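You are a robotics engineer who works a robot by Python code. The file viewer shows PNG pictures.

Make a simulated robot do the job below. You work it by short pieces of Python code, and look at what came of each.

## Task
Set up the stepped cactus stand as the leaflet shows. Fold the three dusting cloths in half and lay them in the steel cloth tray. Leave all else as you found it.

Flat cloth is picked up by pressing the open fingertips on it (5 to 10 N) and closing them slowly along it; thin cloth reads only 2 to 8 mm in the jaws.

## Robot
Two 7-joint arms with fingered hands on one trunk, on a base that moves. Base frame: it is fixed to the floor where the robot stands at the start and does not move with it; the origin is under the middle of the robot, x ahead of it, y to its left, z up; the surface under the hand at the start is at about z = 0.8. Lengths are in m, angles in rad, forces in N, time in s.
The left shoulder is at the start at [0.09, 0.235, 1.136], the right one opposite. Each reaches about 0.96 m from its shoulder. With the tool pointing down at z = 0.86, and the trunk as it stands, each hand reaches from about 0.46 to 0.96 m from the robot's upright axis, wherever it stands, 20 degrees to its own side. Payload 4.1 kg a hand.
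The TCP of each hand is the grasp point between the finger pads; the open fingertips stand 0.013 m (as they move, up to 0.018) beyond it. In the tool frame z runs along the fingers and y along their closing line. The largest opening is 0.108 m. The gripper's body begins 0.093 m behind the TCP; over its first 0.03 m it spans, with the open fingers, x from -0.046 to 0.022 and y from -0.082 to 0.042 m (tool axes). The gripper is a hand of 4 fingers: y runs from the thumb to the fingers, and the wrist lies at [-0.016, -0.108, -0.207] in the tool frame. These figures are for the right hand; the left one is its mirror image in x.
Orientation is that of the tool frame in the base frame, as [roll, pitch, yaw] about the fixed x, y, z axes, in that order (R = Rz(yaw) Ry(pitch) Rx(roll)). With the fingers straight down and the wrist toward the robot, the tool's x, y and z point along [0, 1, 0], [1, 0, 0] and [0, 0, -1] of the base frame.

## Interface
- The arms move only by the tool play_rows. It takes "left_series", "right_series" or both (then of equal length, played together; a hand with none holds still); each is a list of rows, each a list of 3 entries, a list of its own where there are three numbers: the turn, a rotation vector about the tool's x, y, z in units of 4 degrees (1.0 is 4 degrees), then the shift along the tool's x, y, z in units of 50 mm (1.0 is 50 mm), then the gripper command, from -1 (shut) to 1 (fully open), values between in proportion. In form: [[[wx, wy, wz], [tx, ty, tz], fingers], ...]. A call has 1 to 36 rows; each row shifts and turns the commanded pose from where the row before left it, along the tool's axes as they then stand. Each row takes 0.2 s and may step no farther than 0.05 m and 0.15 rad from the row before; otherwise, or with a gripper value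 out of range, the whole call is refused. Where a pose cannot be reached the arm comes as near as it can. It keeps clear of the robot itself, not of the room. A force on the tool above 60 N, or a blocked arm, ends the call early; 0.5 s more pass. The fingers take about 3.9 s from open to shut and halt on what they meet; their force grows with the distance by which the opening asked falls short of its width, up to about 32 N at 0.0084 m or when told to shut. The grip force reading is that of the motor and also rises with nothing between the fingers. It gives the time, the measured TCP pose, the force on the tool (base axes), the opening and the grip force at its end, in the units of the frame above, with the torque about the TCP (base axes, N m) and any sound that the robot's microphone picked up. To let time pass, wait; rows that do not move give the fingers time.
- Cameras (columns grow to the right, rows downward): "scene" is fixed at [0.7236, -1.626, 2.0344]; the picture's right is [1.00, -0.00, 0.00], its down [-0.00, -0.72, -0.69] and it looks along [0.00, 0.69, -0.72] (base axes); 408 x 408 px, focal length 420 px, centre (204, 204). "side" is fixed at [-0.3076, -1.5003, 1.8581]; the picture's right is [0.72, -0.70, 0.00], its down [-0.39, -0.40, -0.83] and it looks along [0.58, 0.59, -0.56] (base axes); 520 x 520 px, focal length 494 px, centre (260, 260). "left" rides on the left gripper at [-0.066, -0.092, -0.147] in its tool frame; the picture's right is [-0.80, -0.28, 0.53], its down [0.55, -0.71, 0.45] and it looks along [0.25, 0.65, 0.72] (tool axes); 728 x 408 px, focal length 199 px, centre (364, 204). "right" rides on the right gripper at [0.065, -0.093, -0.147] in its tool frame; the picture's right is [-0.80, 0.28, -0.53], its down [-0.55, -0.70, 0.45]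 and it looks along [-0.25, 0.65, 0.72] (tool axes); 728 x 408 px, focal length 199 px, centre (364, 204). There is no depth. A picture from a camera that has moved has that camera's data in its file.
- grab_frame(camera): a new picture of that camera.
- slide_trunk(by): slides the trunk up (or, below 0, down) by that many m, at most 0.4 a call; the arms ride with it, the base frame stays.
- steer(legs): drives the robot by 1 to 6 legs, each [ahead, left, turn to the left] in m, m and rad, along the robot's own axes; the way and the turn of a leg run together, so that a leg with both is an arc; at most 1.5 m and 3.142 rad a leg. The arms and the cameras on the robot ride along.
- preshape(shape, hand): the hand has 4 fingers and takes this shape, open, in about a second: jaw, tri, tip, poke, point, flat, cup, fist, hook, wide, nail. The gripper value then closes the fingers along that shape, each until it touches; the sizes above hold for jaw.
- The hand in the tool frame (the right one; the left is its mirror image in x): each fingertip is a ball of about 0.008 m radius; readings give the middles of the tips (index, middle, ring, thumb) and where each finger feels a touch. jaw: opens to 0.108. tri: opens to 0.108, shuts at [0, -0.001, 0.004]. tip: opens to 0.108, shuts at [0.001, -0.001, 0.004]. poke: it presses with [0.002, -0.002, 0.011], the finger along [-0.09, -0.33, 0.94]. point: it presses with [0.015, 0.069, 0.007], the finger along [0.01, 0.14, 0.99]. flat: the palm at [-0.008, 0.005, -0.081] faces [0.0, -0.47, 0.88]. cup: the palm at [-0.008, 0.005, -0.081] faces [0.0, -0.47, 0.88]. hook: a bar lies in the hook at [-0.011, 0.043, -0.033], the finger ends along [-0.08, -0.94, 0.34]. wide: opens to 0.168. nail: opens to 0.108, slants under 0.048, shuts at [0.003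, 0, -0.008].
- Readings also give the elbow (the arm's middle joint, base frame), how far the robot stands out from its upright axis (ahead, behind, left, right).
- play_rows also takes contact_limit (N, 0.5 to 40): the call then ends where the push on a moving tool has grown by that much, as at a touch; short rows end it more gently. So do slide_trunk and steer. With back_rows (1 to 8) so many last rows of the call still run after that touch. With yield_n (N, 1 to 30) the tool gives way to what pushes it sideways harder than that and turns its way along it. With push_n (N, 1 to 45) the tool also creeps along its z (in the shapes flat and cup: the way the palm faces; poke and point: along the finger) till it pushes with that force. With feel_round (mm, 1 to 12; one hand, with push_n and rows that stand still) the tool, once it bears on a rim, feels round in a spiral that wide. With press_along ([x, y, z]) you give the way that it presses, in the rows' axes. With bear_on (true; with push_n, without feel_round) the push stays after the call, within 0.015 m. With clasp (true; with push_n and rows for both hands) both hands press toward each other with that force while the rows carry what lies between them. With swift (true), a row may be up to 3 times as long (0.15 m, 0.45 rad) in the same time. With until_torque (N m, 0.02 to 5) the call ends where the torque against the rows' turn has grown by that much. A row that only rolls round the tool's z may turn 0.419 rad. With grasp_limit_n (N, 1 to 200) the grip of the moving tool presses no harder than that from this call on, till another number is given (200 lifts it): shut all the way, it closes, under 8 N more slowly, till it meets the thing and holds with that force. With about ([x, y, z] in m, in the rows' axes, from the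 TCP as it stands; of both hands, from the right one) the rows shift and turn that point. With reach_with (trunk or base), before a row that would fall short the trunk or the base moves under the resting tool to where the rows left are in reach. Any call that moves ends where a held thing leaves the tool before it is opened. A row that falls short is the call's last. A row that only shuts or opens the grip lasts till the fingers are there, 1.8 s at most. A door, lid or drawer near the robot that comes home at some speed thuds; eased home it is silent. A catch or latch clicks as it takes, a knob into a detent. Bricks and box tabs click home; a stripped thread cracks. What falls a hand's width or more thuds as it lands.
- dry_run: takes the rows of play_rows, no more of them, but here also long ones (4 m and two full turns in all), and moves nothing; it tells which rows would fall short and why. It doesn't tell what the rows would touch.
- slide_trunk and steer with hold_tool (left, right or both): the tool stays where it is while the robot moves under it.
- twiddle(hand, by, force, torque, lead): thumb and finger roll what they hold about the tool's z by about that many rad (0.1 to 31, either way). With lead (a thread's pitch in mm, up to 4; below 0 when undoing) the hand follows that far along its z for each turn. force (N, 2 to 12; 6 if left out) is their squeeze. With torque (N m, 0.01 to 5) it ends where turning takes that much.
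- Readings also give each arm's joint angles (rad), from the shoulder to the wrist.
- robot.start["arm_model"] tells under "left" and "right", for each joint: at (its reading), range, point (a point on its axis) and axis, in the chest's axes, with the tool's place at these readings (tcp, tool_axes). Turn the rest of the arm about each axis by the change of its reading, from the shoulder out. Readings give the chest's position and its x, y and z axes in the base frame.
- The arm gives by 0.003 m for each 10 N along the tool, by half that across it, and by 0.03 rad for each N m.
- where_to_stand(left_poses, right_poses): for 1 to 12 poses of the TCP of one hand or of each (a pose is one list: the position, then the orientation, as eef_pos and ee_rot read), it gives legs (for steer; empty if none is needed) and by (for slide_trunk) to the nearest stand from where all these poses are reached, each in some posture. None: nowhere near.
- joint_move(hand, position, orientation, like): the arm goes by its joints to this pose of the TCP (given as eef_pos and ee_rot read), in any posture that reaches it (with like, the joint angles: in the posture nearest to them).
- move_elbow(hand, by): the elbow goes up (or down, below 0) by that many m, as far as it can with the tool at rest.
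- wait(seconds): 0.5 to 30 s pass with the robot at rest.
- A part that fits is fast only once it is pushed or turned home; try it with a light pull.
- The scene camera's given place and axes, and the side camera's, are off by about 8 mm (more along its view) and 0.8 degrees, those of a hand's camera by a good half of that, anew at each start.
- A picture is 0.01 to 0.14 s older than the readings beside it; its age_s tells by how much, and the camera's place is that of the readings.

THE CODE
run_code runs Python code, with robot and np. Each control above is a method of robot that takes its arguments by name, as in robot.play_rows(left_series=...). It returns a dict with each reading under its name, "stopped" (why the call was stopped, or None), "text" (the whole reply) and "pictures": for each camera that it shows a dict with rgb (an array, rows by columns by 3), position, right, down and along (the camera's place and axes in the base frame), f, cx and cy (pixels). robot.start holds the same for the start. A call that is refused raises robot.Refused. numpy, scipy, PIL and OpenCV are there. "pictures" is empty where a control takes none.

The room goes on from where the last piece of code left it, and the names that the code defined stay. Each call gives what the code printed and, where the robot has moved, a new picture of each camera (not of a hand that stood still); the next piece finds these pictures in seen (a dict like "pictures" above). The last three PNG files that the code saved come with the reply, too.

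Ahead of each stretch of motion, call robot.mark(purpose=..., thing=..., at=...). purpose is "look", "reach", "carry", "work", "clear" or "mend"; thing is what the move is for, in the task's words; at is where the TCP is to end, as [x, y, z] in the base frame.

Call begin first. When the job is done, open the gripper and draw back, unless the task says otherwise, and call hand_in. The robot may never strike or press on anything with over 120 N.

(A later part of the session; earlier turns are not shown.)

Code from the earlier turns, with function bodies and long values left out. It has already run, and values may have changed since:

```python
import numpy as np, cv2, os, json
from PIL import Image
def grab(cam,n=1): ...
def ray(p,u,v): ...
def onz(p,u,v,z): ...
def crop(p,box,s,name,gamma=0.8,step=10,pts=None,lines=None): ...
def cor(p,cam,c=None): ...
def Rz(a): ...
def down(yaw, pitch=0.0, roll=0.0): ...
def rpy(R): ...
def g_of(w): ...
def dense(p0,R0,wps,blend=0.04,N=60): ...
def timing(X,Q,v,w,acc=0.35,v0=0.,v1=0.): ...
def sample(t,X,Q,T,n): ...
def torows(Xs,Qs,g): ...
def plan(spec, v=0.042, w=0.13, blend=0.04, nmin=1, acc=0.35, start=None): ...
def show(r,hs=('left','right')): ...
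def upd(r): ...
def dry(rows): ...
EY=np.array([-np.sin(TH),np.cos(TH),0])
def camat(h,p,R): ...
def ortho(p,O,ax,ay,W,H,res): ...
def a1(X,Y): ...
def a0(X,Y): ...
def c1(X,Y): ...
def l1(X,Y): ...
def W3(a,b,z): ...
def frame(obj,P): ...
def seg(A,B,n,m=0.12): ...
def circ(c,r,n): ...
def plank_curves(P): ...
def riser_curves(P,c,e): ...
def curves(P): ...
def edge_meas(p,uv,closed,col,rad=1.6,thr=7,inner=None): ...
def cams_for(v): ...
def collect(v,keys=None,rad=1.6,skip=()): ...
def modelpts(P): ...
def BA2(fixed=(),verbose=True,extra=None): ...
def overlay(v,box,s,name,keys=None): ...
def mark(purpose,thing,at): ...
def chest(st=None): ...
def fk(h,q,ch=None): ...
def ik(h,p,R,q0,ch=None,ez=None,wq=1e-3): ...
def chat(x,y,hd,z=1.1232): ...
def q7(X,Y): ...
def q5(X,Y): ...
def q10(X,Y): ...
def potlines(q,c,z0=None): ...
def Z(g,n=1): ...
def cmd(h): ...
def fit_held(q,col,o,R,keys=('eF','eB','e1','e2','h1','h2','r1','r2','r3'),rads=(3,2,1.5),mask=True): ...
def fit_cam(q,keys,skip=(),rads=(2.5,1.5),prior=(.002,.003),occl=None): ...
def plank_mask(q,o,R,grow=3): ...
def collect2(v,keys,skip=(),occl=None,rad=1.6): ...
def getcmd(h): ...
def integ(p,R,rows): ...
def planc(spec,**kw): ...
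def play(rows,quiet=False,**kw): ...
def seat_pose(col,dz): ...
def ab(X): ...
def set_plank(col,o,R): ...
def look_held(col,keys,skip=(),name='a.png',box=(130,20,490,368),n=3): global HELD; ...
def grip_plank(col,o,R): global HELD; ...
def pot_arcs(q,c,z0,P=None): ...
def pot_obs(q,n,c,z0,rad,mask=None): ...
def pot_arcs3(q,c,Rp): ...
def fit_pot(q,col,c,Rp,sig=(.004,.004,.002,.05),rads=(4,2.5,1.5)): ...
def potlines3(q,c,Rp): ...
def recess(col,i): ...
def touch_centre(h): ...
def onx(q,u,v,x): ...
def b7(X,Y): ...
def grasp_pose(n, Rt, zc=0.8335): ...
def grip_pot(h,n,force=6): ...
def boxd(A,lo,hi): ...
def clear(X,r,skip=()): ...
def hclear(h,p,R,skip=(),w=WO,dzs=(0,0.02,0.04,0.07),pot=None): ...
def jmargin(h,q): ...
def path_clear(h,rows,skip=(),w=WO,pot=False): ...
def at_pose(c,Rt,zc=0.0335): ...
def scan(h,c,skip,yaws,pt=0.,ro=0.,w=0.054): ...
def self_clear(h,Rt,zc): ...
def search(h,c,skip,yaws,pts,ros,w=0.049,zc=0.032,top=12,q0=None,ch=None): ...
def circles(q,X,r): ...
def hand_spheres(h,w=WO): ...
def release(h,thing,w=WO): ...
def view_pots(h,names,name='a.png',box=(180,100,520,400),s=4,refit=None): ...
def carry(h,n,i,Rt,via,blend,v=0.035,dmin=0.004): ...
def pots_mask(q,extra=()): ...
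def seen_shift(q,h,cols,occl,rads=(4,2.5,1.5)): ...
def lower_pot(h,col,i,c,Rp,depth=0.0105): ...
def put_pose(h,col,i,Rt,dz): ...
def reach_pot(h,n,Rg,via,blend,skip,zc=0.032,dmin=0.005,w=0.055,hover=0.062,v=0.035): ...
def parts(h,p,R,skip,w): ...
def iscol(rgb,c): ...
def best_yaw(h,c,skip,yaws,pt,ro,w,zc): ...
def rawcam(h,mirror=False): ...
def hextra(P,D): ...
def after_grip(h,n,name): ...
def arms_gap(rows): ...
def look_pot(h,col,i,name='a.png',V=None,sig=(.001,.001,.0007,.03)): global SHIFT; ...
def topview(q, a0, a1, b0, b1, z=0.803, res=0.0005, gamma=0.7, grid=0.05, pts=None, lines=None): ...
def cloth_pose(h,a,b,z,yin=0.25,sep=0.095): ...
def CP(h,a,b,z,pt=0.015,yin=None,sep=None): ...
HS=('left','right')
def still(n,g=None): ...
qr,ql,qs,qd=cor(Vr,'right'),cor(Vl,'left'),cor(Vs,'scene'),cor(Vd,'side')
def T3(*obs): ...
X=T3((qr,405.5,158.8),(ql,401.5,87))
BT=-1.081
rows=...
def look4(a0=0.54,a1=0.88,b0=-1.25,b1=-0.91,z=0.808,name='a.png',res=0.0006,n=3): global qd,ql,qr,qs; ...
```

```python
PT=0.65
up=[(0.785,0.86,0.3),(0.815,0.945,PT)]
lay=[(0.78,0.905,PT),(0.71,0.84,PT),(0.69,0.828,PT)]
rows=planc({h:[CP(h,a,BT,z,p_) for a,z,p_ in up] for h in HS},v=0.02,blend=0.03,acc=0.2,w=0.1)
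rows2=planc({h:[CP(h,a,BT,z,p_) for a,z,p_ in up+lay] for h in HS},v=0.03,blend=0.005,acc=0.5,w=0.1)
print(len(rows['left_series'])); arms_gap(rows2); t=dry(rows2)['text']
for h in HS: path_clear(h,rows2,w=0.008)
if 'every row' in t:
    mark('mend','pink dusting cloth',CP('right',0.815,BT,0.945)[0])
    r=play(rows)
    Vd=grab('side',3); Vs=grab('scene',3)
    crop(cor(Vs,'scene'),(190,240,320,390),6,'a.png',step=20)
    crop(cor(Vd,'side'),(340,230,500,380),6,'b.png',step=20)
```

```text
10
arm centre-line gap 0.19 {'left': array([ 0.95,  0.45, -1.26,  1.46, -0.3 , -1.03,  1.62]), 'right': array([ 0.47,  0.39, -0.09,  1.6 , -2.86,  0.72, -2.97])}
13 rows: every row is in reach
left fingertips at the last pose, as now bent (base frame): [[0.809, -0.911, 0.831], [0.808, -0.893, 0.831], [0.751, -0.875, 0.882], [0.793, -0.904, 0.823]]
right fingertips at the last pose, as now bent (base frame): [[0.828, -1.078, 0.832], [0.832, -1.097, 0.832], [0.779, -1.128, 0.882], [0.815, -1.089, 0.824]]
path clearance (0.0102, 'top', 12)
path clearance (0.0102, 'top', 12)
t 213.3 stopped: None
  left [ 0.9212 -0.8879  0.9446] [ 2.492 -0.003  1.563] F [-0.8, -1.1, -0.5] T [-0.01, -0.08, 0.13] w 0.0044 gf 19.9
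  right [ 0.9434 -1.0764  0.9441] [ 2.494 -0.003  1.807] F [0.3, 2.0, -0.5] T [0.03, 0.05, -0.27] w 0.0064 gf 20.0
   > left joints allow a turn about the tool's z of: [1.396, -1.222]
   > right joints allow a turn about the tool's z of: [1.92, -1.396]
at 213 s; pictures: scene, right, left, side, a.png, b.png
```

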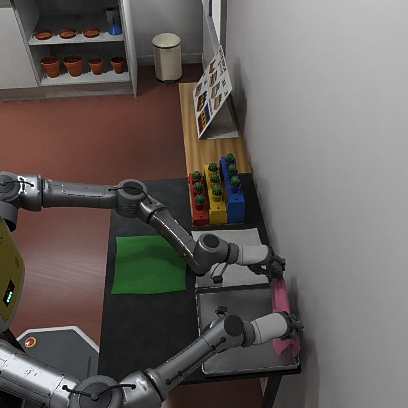

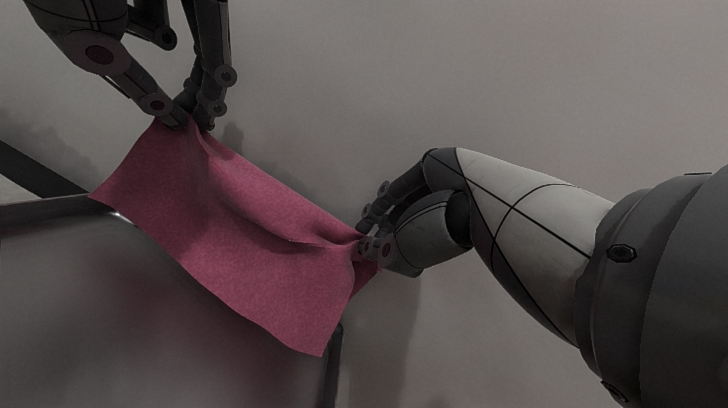

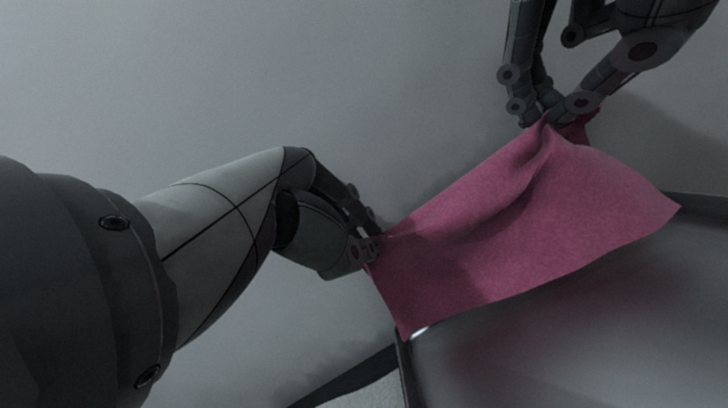

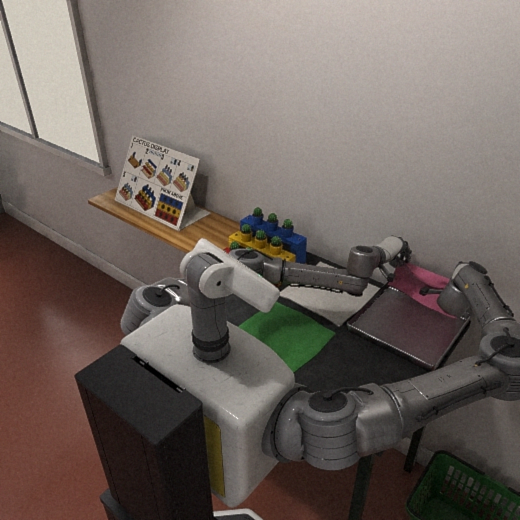

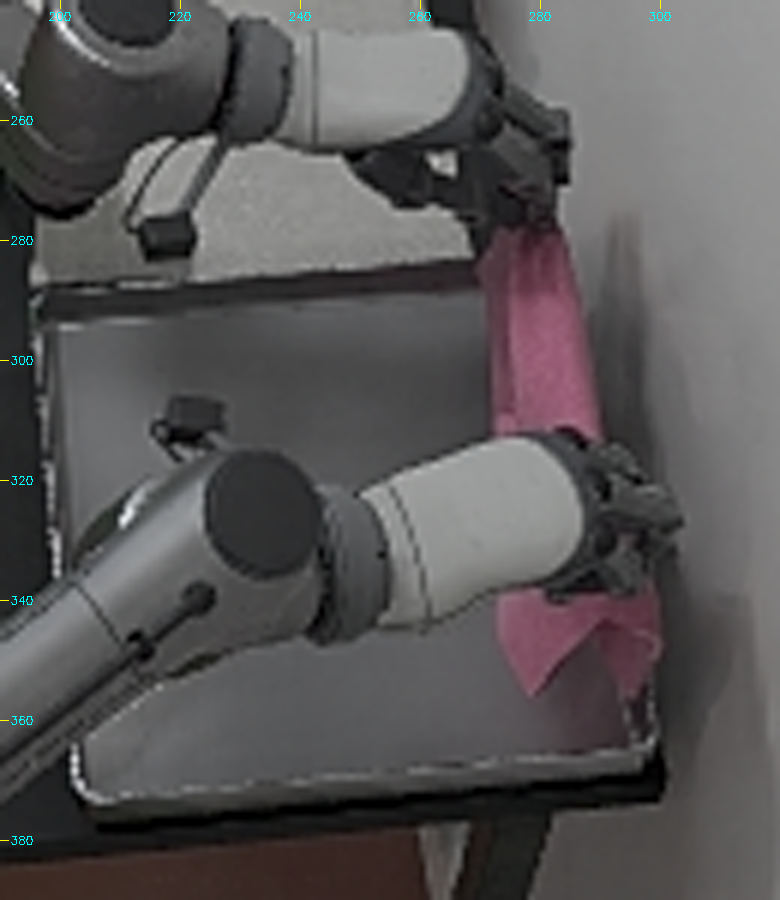

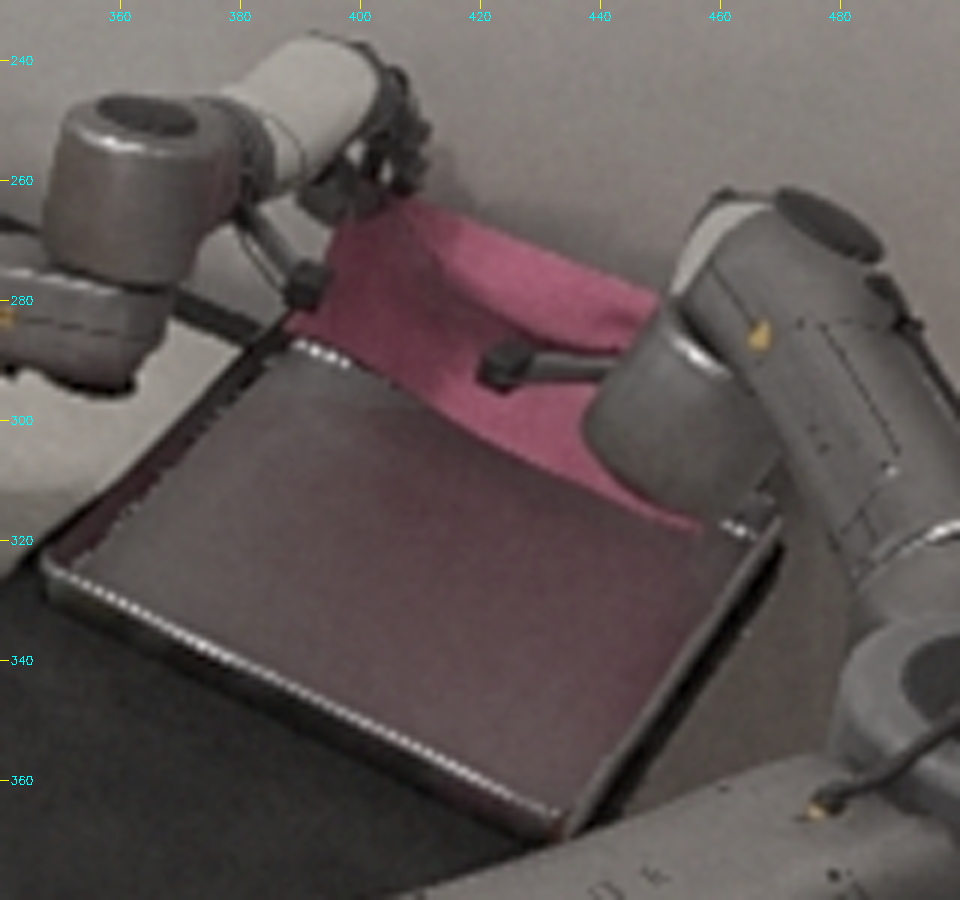

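```python
look4(n=2)
print('near-right',T3((qr,322,357),(ql,681,206),(qs,278.7,356)))
print('near-left',T3((qr,88,196),(ql,403,343),(qd,387,284)))
def onb(q,u,v,b):
    o,d=ray(q,u,v); return ab(o+d*(b-o@EY)/(d@EY))
for b in(-1.2,-1.21,-1.215): print('far-right',onb(qs,295,356.7,b))
crop(qs,(250,300,320,380),11,'a.png')
# lower edge of the near layer: point on the side camera's outline at mid b
print(T3((qr,210,292),(ql,540,283)))
```

```text
near-right (array([ 0.7907, -1.1971,  0.839 ]), [0.0013, 0.0013, 0.0012])
near-left (array([ 0.8164, -0.9485,  0.8353]), [0.0005, 0.0014, 0.0013])
far-right [ 0.84   -1.2     0.8328]
far-right [ 0.8339 -1.21    0.8566]
far-right [ 0.8308 -1.215   0.8685]
(array([ 0.7928, -1.0852,  0.839 ]), [0.0004, 0.0004])
at 215 s; pictures: a.png
```

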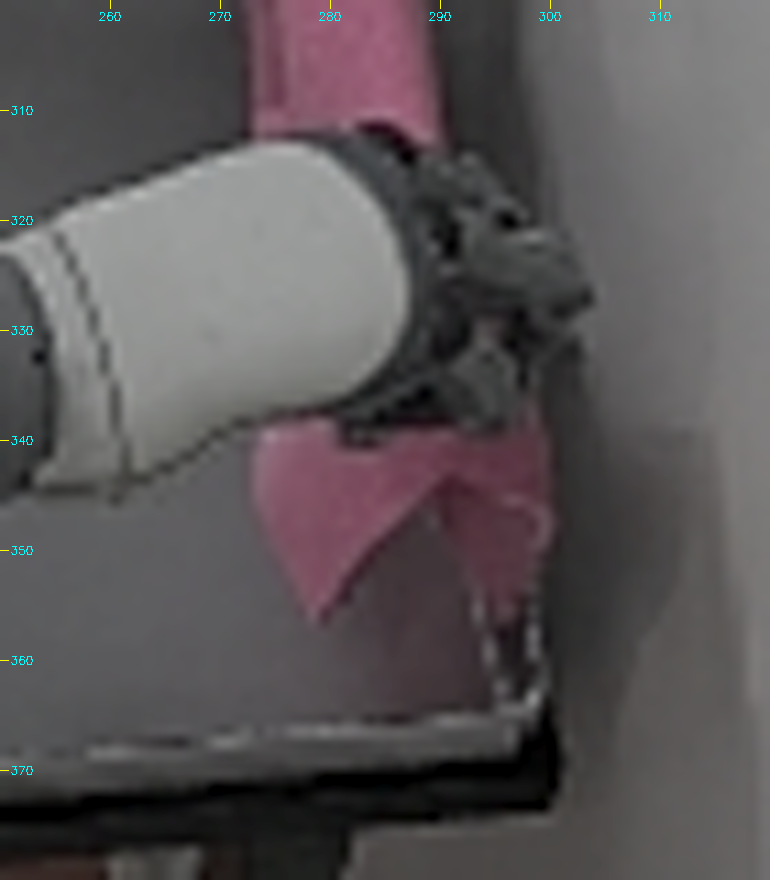

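```python
rows=planc({h:[CP(h,a,BT,z,p_) for a,z,p_ in [(0.812,0.911,0.8),(0.775,0.895,0.8),(0.76,0.882,0.8)]] for h in HS},v=0.012,blend=0.01,acc=0.3,w=0.1)
t=dry(rows)['text']
for h in HS: path_clear(h,rows,w=0.008)
if 'every row' in t:
    mark('carry','pink dusting cloth',CP('right',0.69,BT,0.828)[0])
    r=play(rows)
    look4(n=3)
    crop(qs,(230,290,320,380),10,'b.png')
    crop(qr,(280,200,440,408),5,'c.png',step=20,gamma=0.55)
```

```text
11 rows: every row is in reach
left fingertips at the last pose, as now bent (base frame): [[0.876, -0.904, 0.886], [0.878, -0.884, 0.886], [0.813, -0.867, 0.928], [0.865, -0.896, 0.877]]
right fingertips at the last pose, as now bent (base frame): [[0.897, -1.07, 0.888], [0.9, -1.09, 0.886], [0.842, -1.122, 0.928], [0.886, -1.081, 0.878]]
path clearance (0.0169, 'wall', 0)
path clearance (0.0169, 'wall', 0)
t 217.7 stopped: None
  left [ 0.8663 -0.8935  0.8817] [2.341 0.    1.564] F [-1.8, -1.4, 0.5] T [-0.12, -0.05, 0.14] w 0.002 gf 19.6
  right [ 0.8881 -1.0828  0.8809] [2.344 0.001 1.802] F [1.7, 3.3, -0.1] T [-0.02, 0.28, -0.46] w 0.0062 gf 19.7
   > left joints allow a turn about the tool's z of: [2.618, -2.269]
   > right joints allow a turn about the tool's z of: [0.0, -0.524]
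at 218 s; pictures: scene, right, left, side, a.png, b.png, c.png
```

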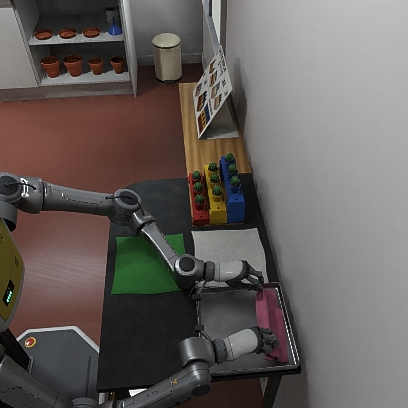

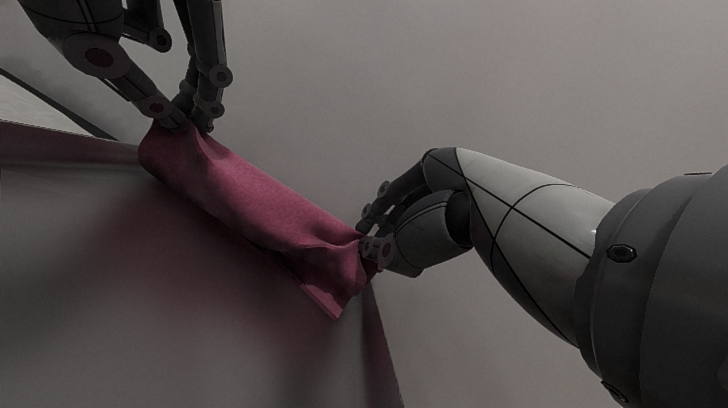

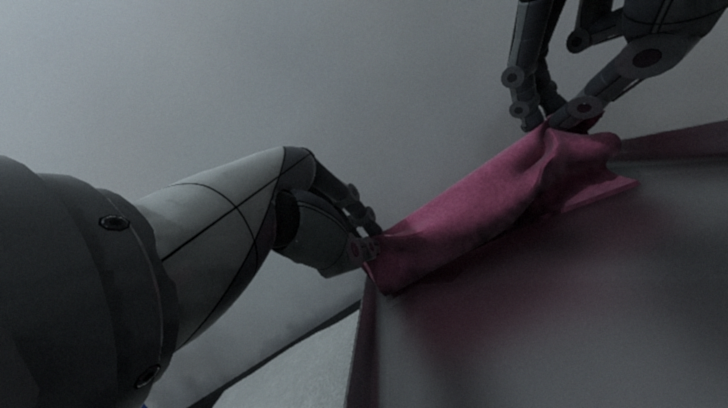

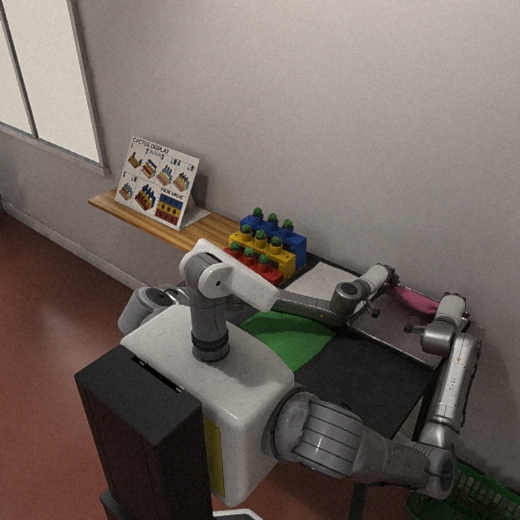

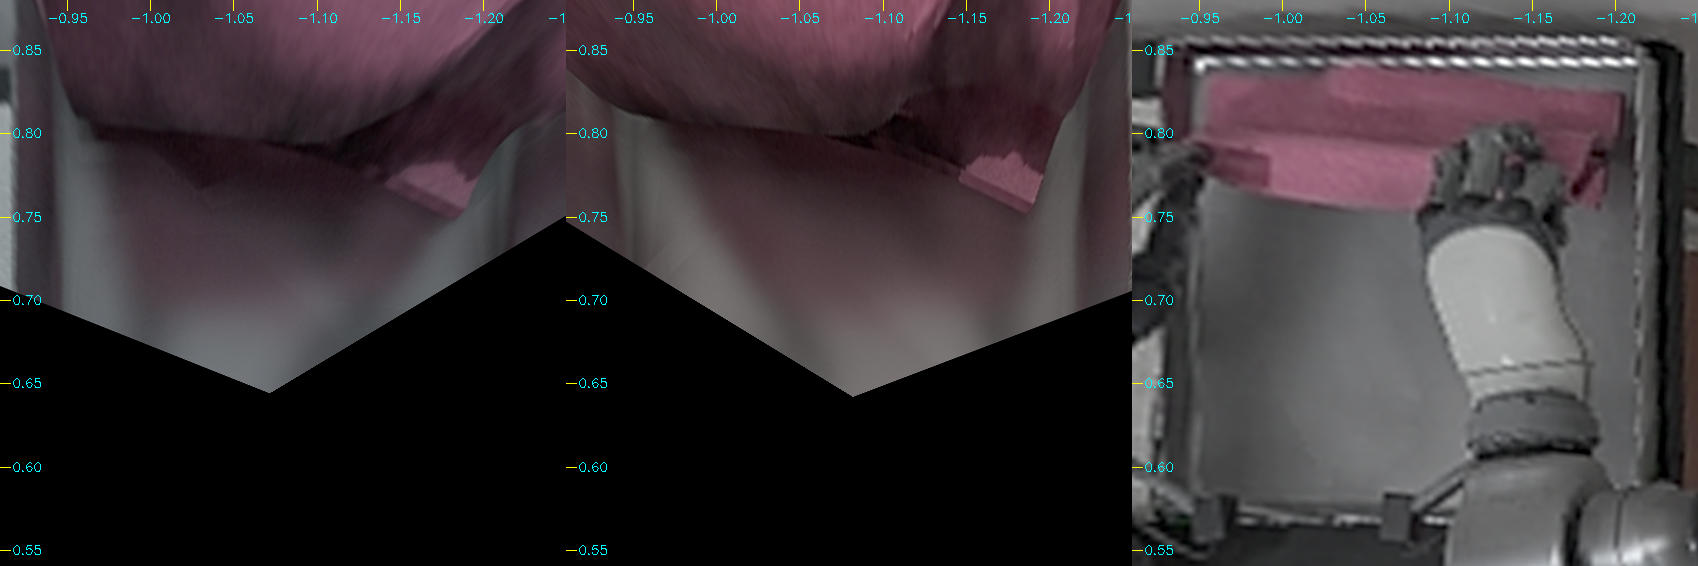

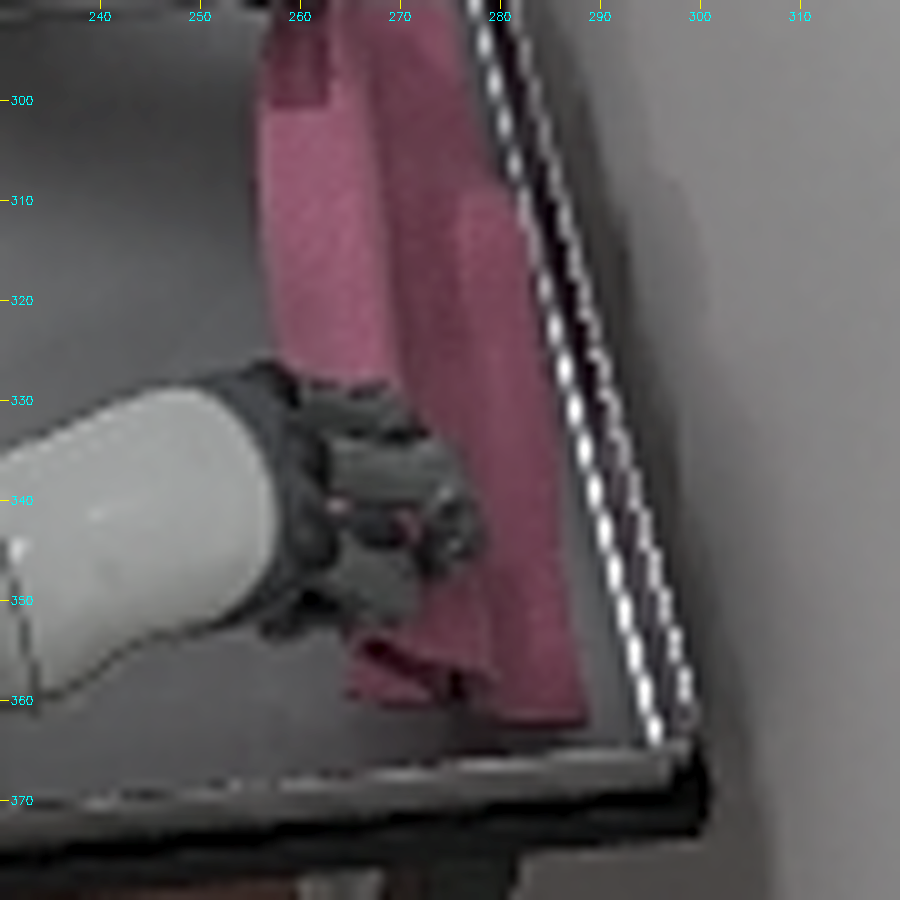

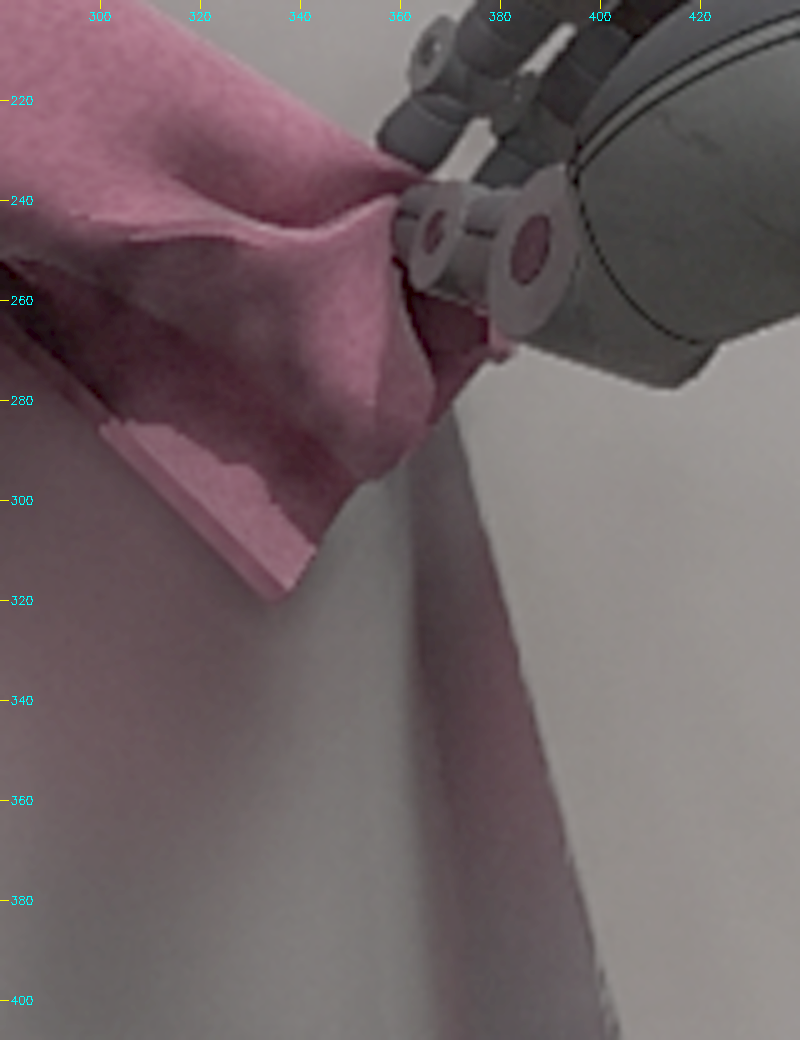

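```python
rows=planc({h:[CP(h,a,BT,z,p_) for a,z,p_ in [(0.755,0.955,0.5),(0.60,0.965,0.1),(0.535,0.93,0.0)]] for h in HS},v=0.025,blend=0.04,acc=0.15,w=0.1)
t=dry(rows)['text']; arms_gap(rows)
for h in HS: path_clear(h,rows,w=0.008)
if 'every row' in t:
    mark('mend','pink dusting cloth',CP('right',0.535,BT,0.93)[0])
    r=play(rows)
    look4(n=2)
    crop(qs,(140,270,240,390),8,'a.png')
    crop(qr,(100,60,420,330),4,'b.png',step=20)
```

```text
17 rows: every row is in reach
left fingertips at the last pose, as now bent (base frame): [[0.653, -0.929, 0.925], [0.654, -0.908, 0.925], [0.639, -0.892, 1.001], [0.639, -0.921, 0.928]]
right fingertips at the last pose, as now bent (base frame): [[0.674, -1.095, 0.925], [0.677, -1.116, 0.925], [0.666, -1.136, 1.0], [0.661, -1.107, 0.928]]
arm centre-line gap 0.19 {'left': array([ 1.25,  0.6 , -1.14,  2.02,  0.76, -1.62,  1.44]), 'right': array([ 0.73,  0.59, -0.11,  1.91, -2.52,  1.83, -2.76])}
path clearance (0.0654, 'top', 0)
path clearance (0.0654, 'top', 0)
t 221.6 stopped: None
  left [ 0.6426 -0.9189  0.9305] [3.14  0.002 1.564] F [0.1, -1.5, -1.9] T [-0.1, -0.16, -0.06] w 0.002 gf 20.0
  right [ 0.6644 -1.1077  0.9297] [3.14  0.004 1.801] F [1.0, 4.0, 0.5] T [-0.31, 0.21, -0.24] w 0.0046 gf 20.0
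   > left joints allow a turn about the tool's z of: [4.014, -1.222]
   > right joints allow a turn about the tool's z of: [5.585, -0.524]
at 222 s; pictures: scene, right, left, side, a.png, b.png
```

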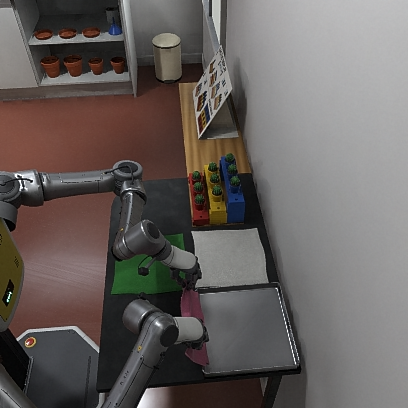

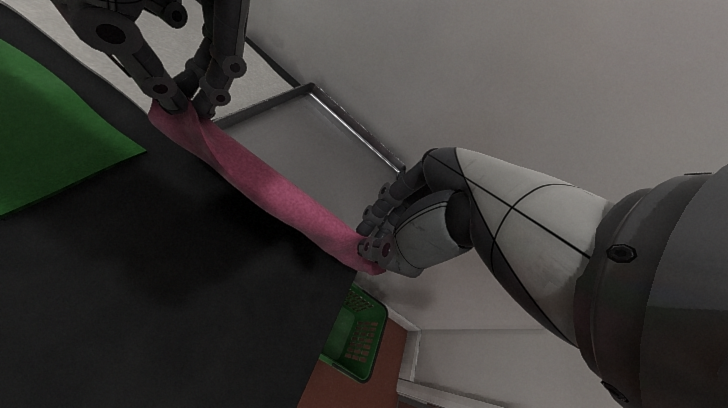

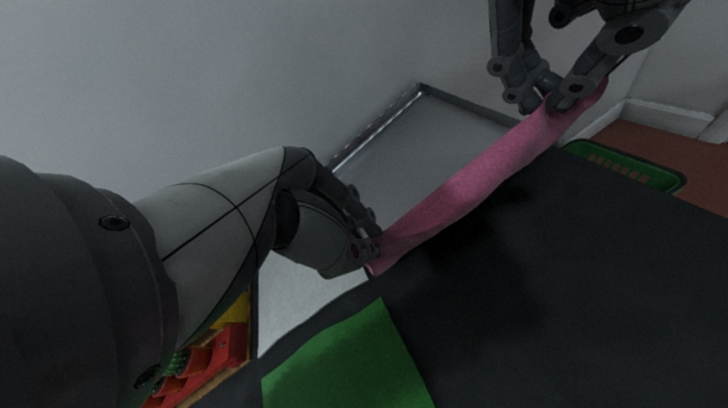

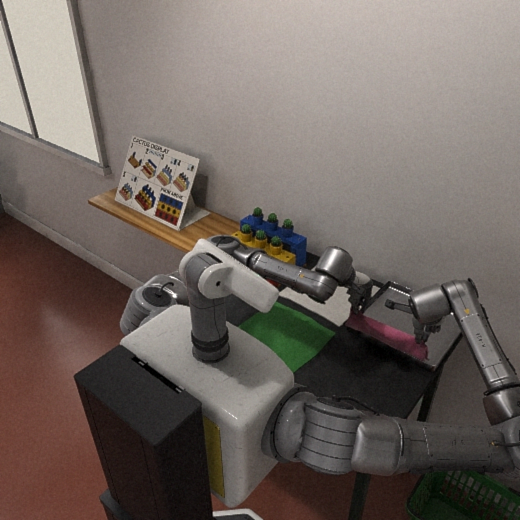

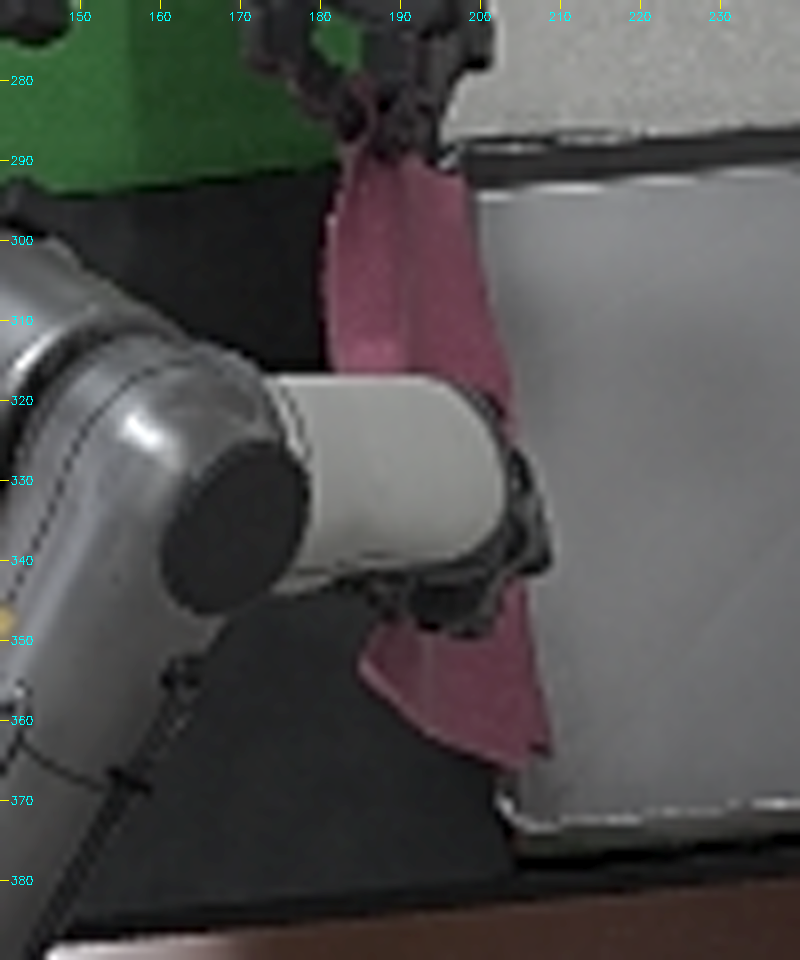

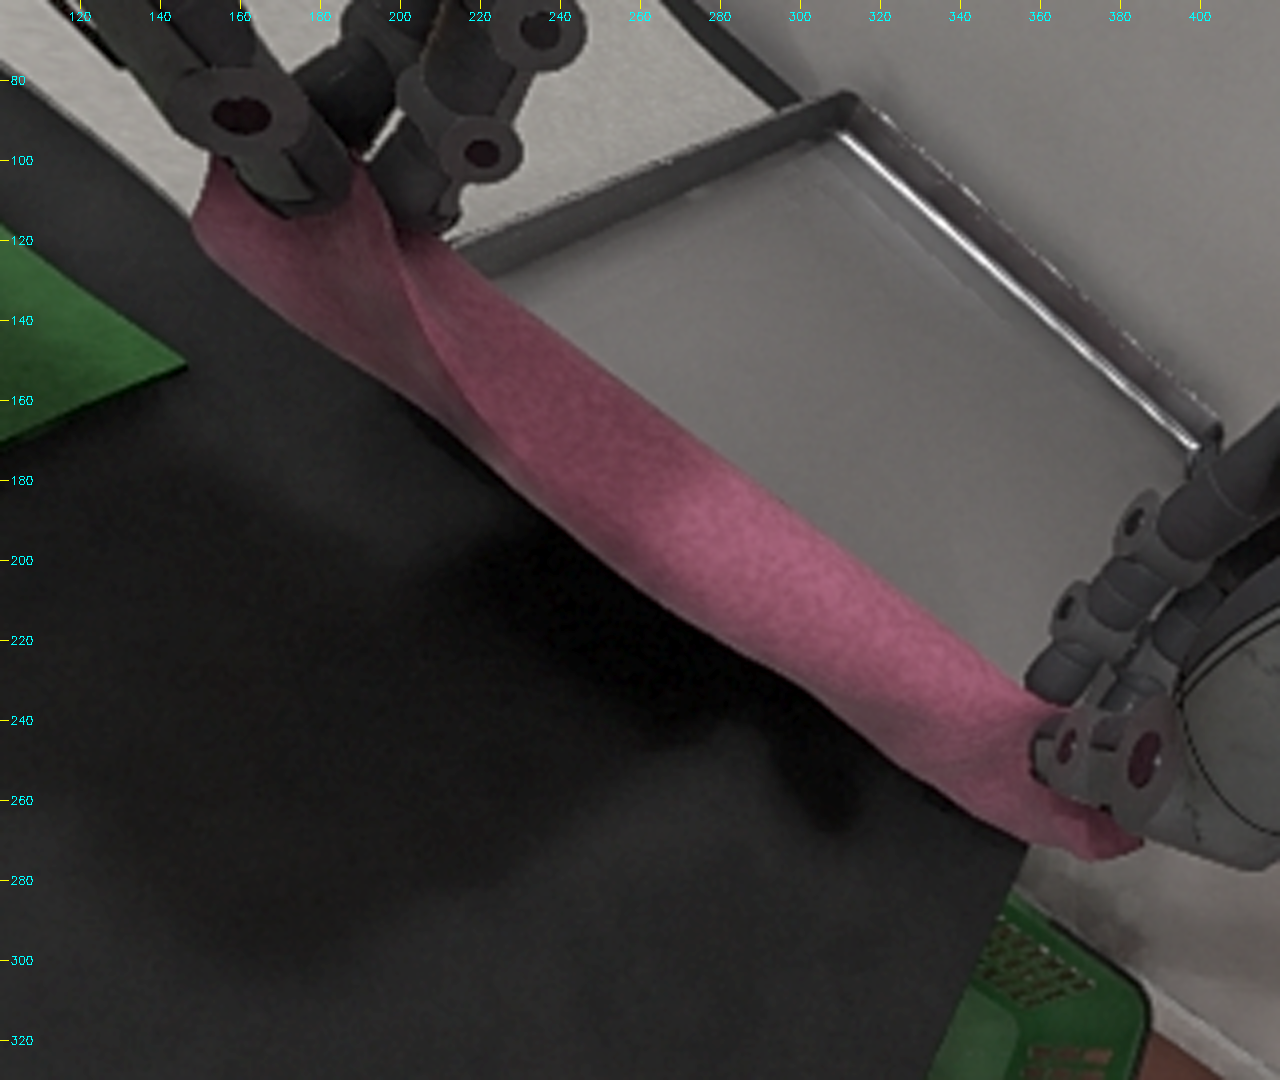

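```python
print(onb(qs,205,366,-1.2),onb(qs,209,364,-1.205))
rows=planc({h:[CP(h,0.495,BT,0.925,0.0)] for h in HS},v=0.012,acc=0.3)
r=play(rows)
look4(n=2)
crop(qs,(130,270,230,390),8,'a.png')
crop(qr,(100,60,420,330),4,'b.png',step=20)
```

```text
[ 0.575  -1.2     0.8267] [ 0.5861 -1.205   0.8499]
t 223.3 stopped: None
  left [ 0.6035 -0.9239  0.9253] [3.14  0.002 1.566] F [0.3, -1.9, -0.7] T [0.01, -0.13, 0.01] w 0.002 gf 20.1
  right [ 0.6245 -1.1127  0.9247] [3.14  0.002 1.801] F [0.3, 3.7, 0.2] T [-0.22, 0.14, -0.19] w 0.0046 gf 19.8
   > left joints allow a turn about the tool's z of: [4.363, -1.396]
   > right joints allow a turn about the tool's z of: [5.585, -0.524]
at 223 s; pictures: scene, right, left, side, a.png, b.png
```

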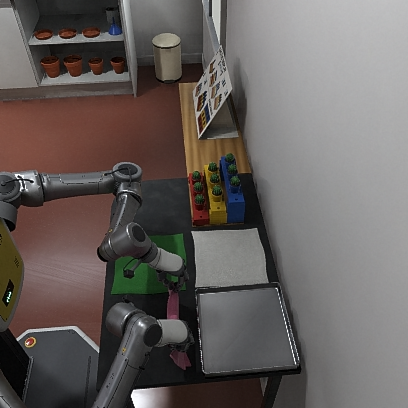

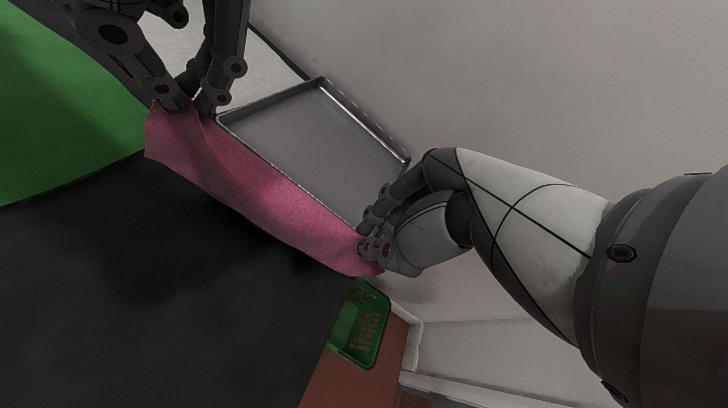

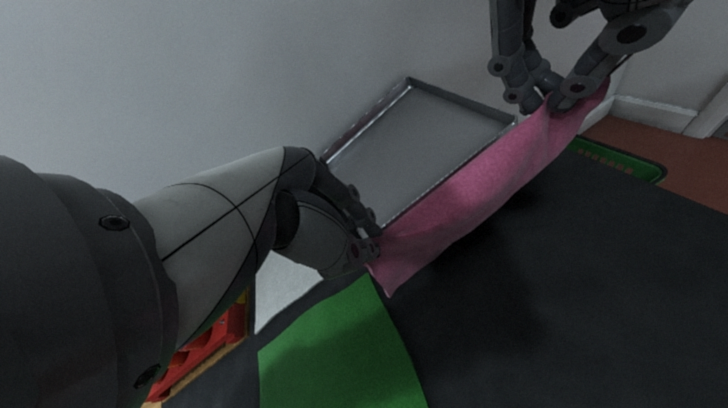

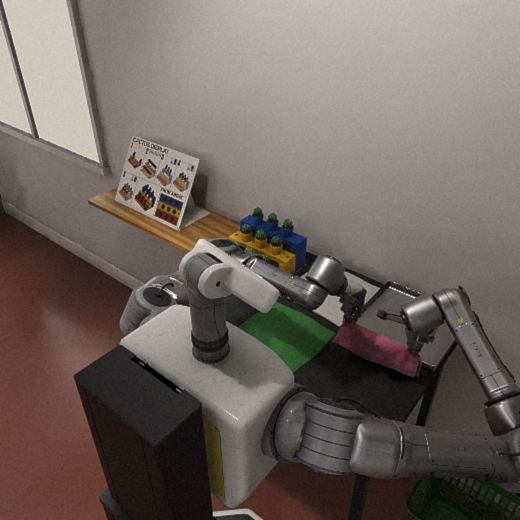

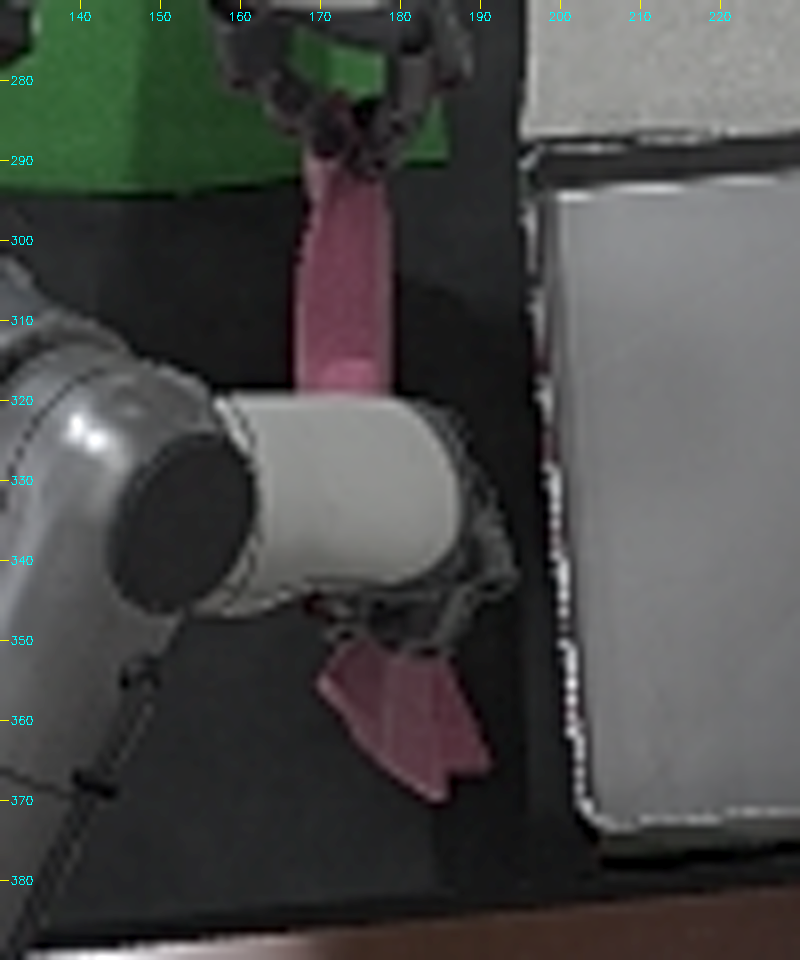

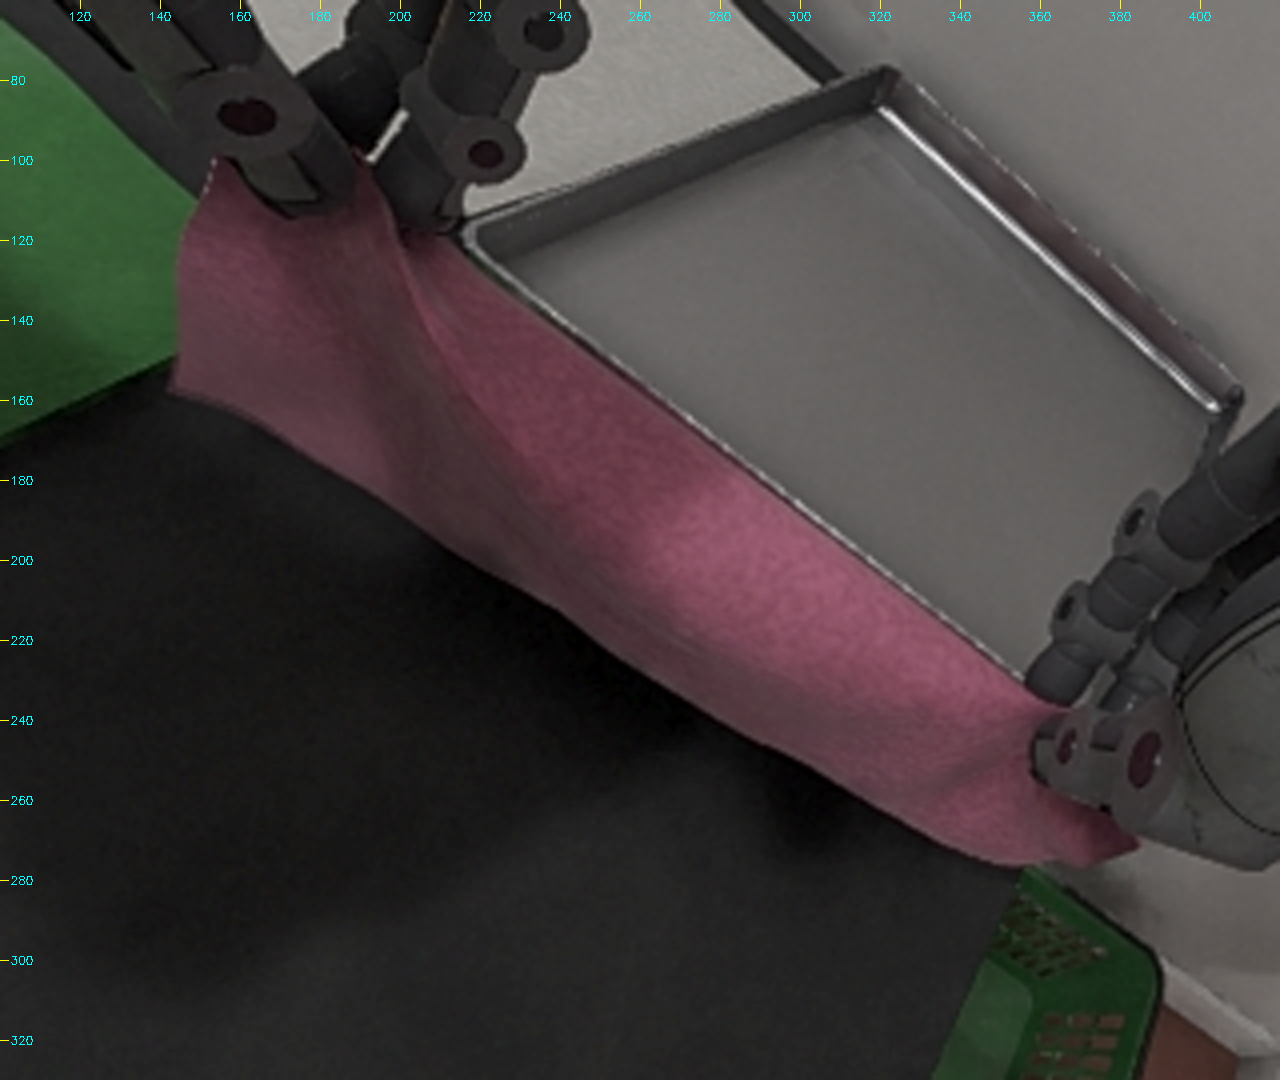

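```python
look4(n=4)
crop(qs,(160,335,210,385),18,'a.png')
crop(qd,(320,305,440,395),10,'b.png')
crop(ql,(340,60,660,330),4,'c.png',step=20)
for b in(-1.195,-1.2,-1.205,-1.21): print(b,onb(qs,185.5,370,b),onb(qs,191,365.5,b))
print('near-left',T3((qr,144,157),(ql,389,297)))
```

```text
-1.195 [ 0.5175 -1.195   0.7992] [ 0.5346 -1.195   0.8274]
-1.2 [ 0.5177 -1.2     0.8114] [ 0.5346 -1.2     0.8393]
-1.205 [ 0.5178 -1.205   0.8235] [ 0.5346 -1.205   0.8511]
-1.21 [ 0.518  -1.21    0.8356] [ 0.5346 -1.21    0.863 ]
near-left (array([ 0.4821, -0.9443,  0.8187]), [0.0013, 0.0013])
at 224 s; pictures: a.png, b.png, c.png
```

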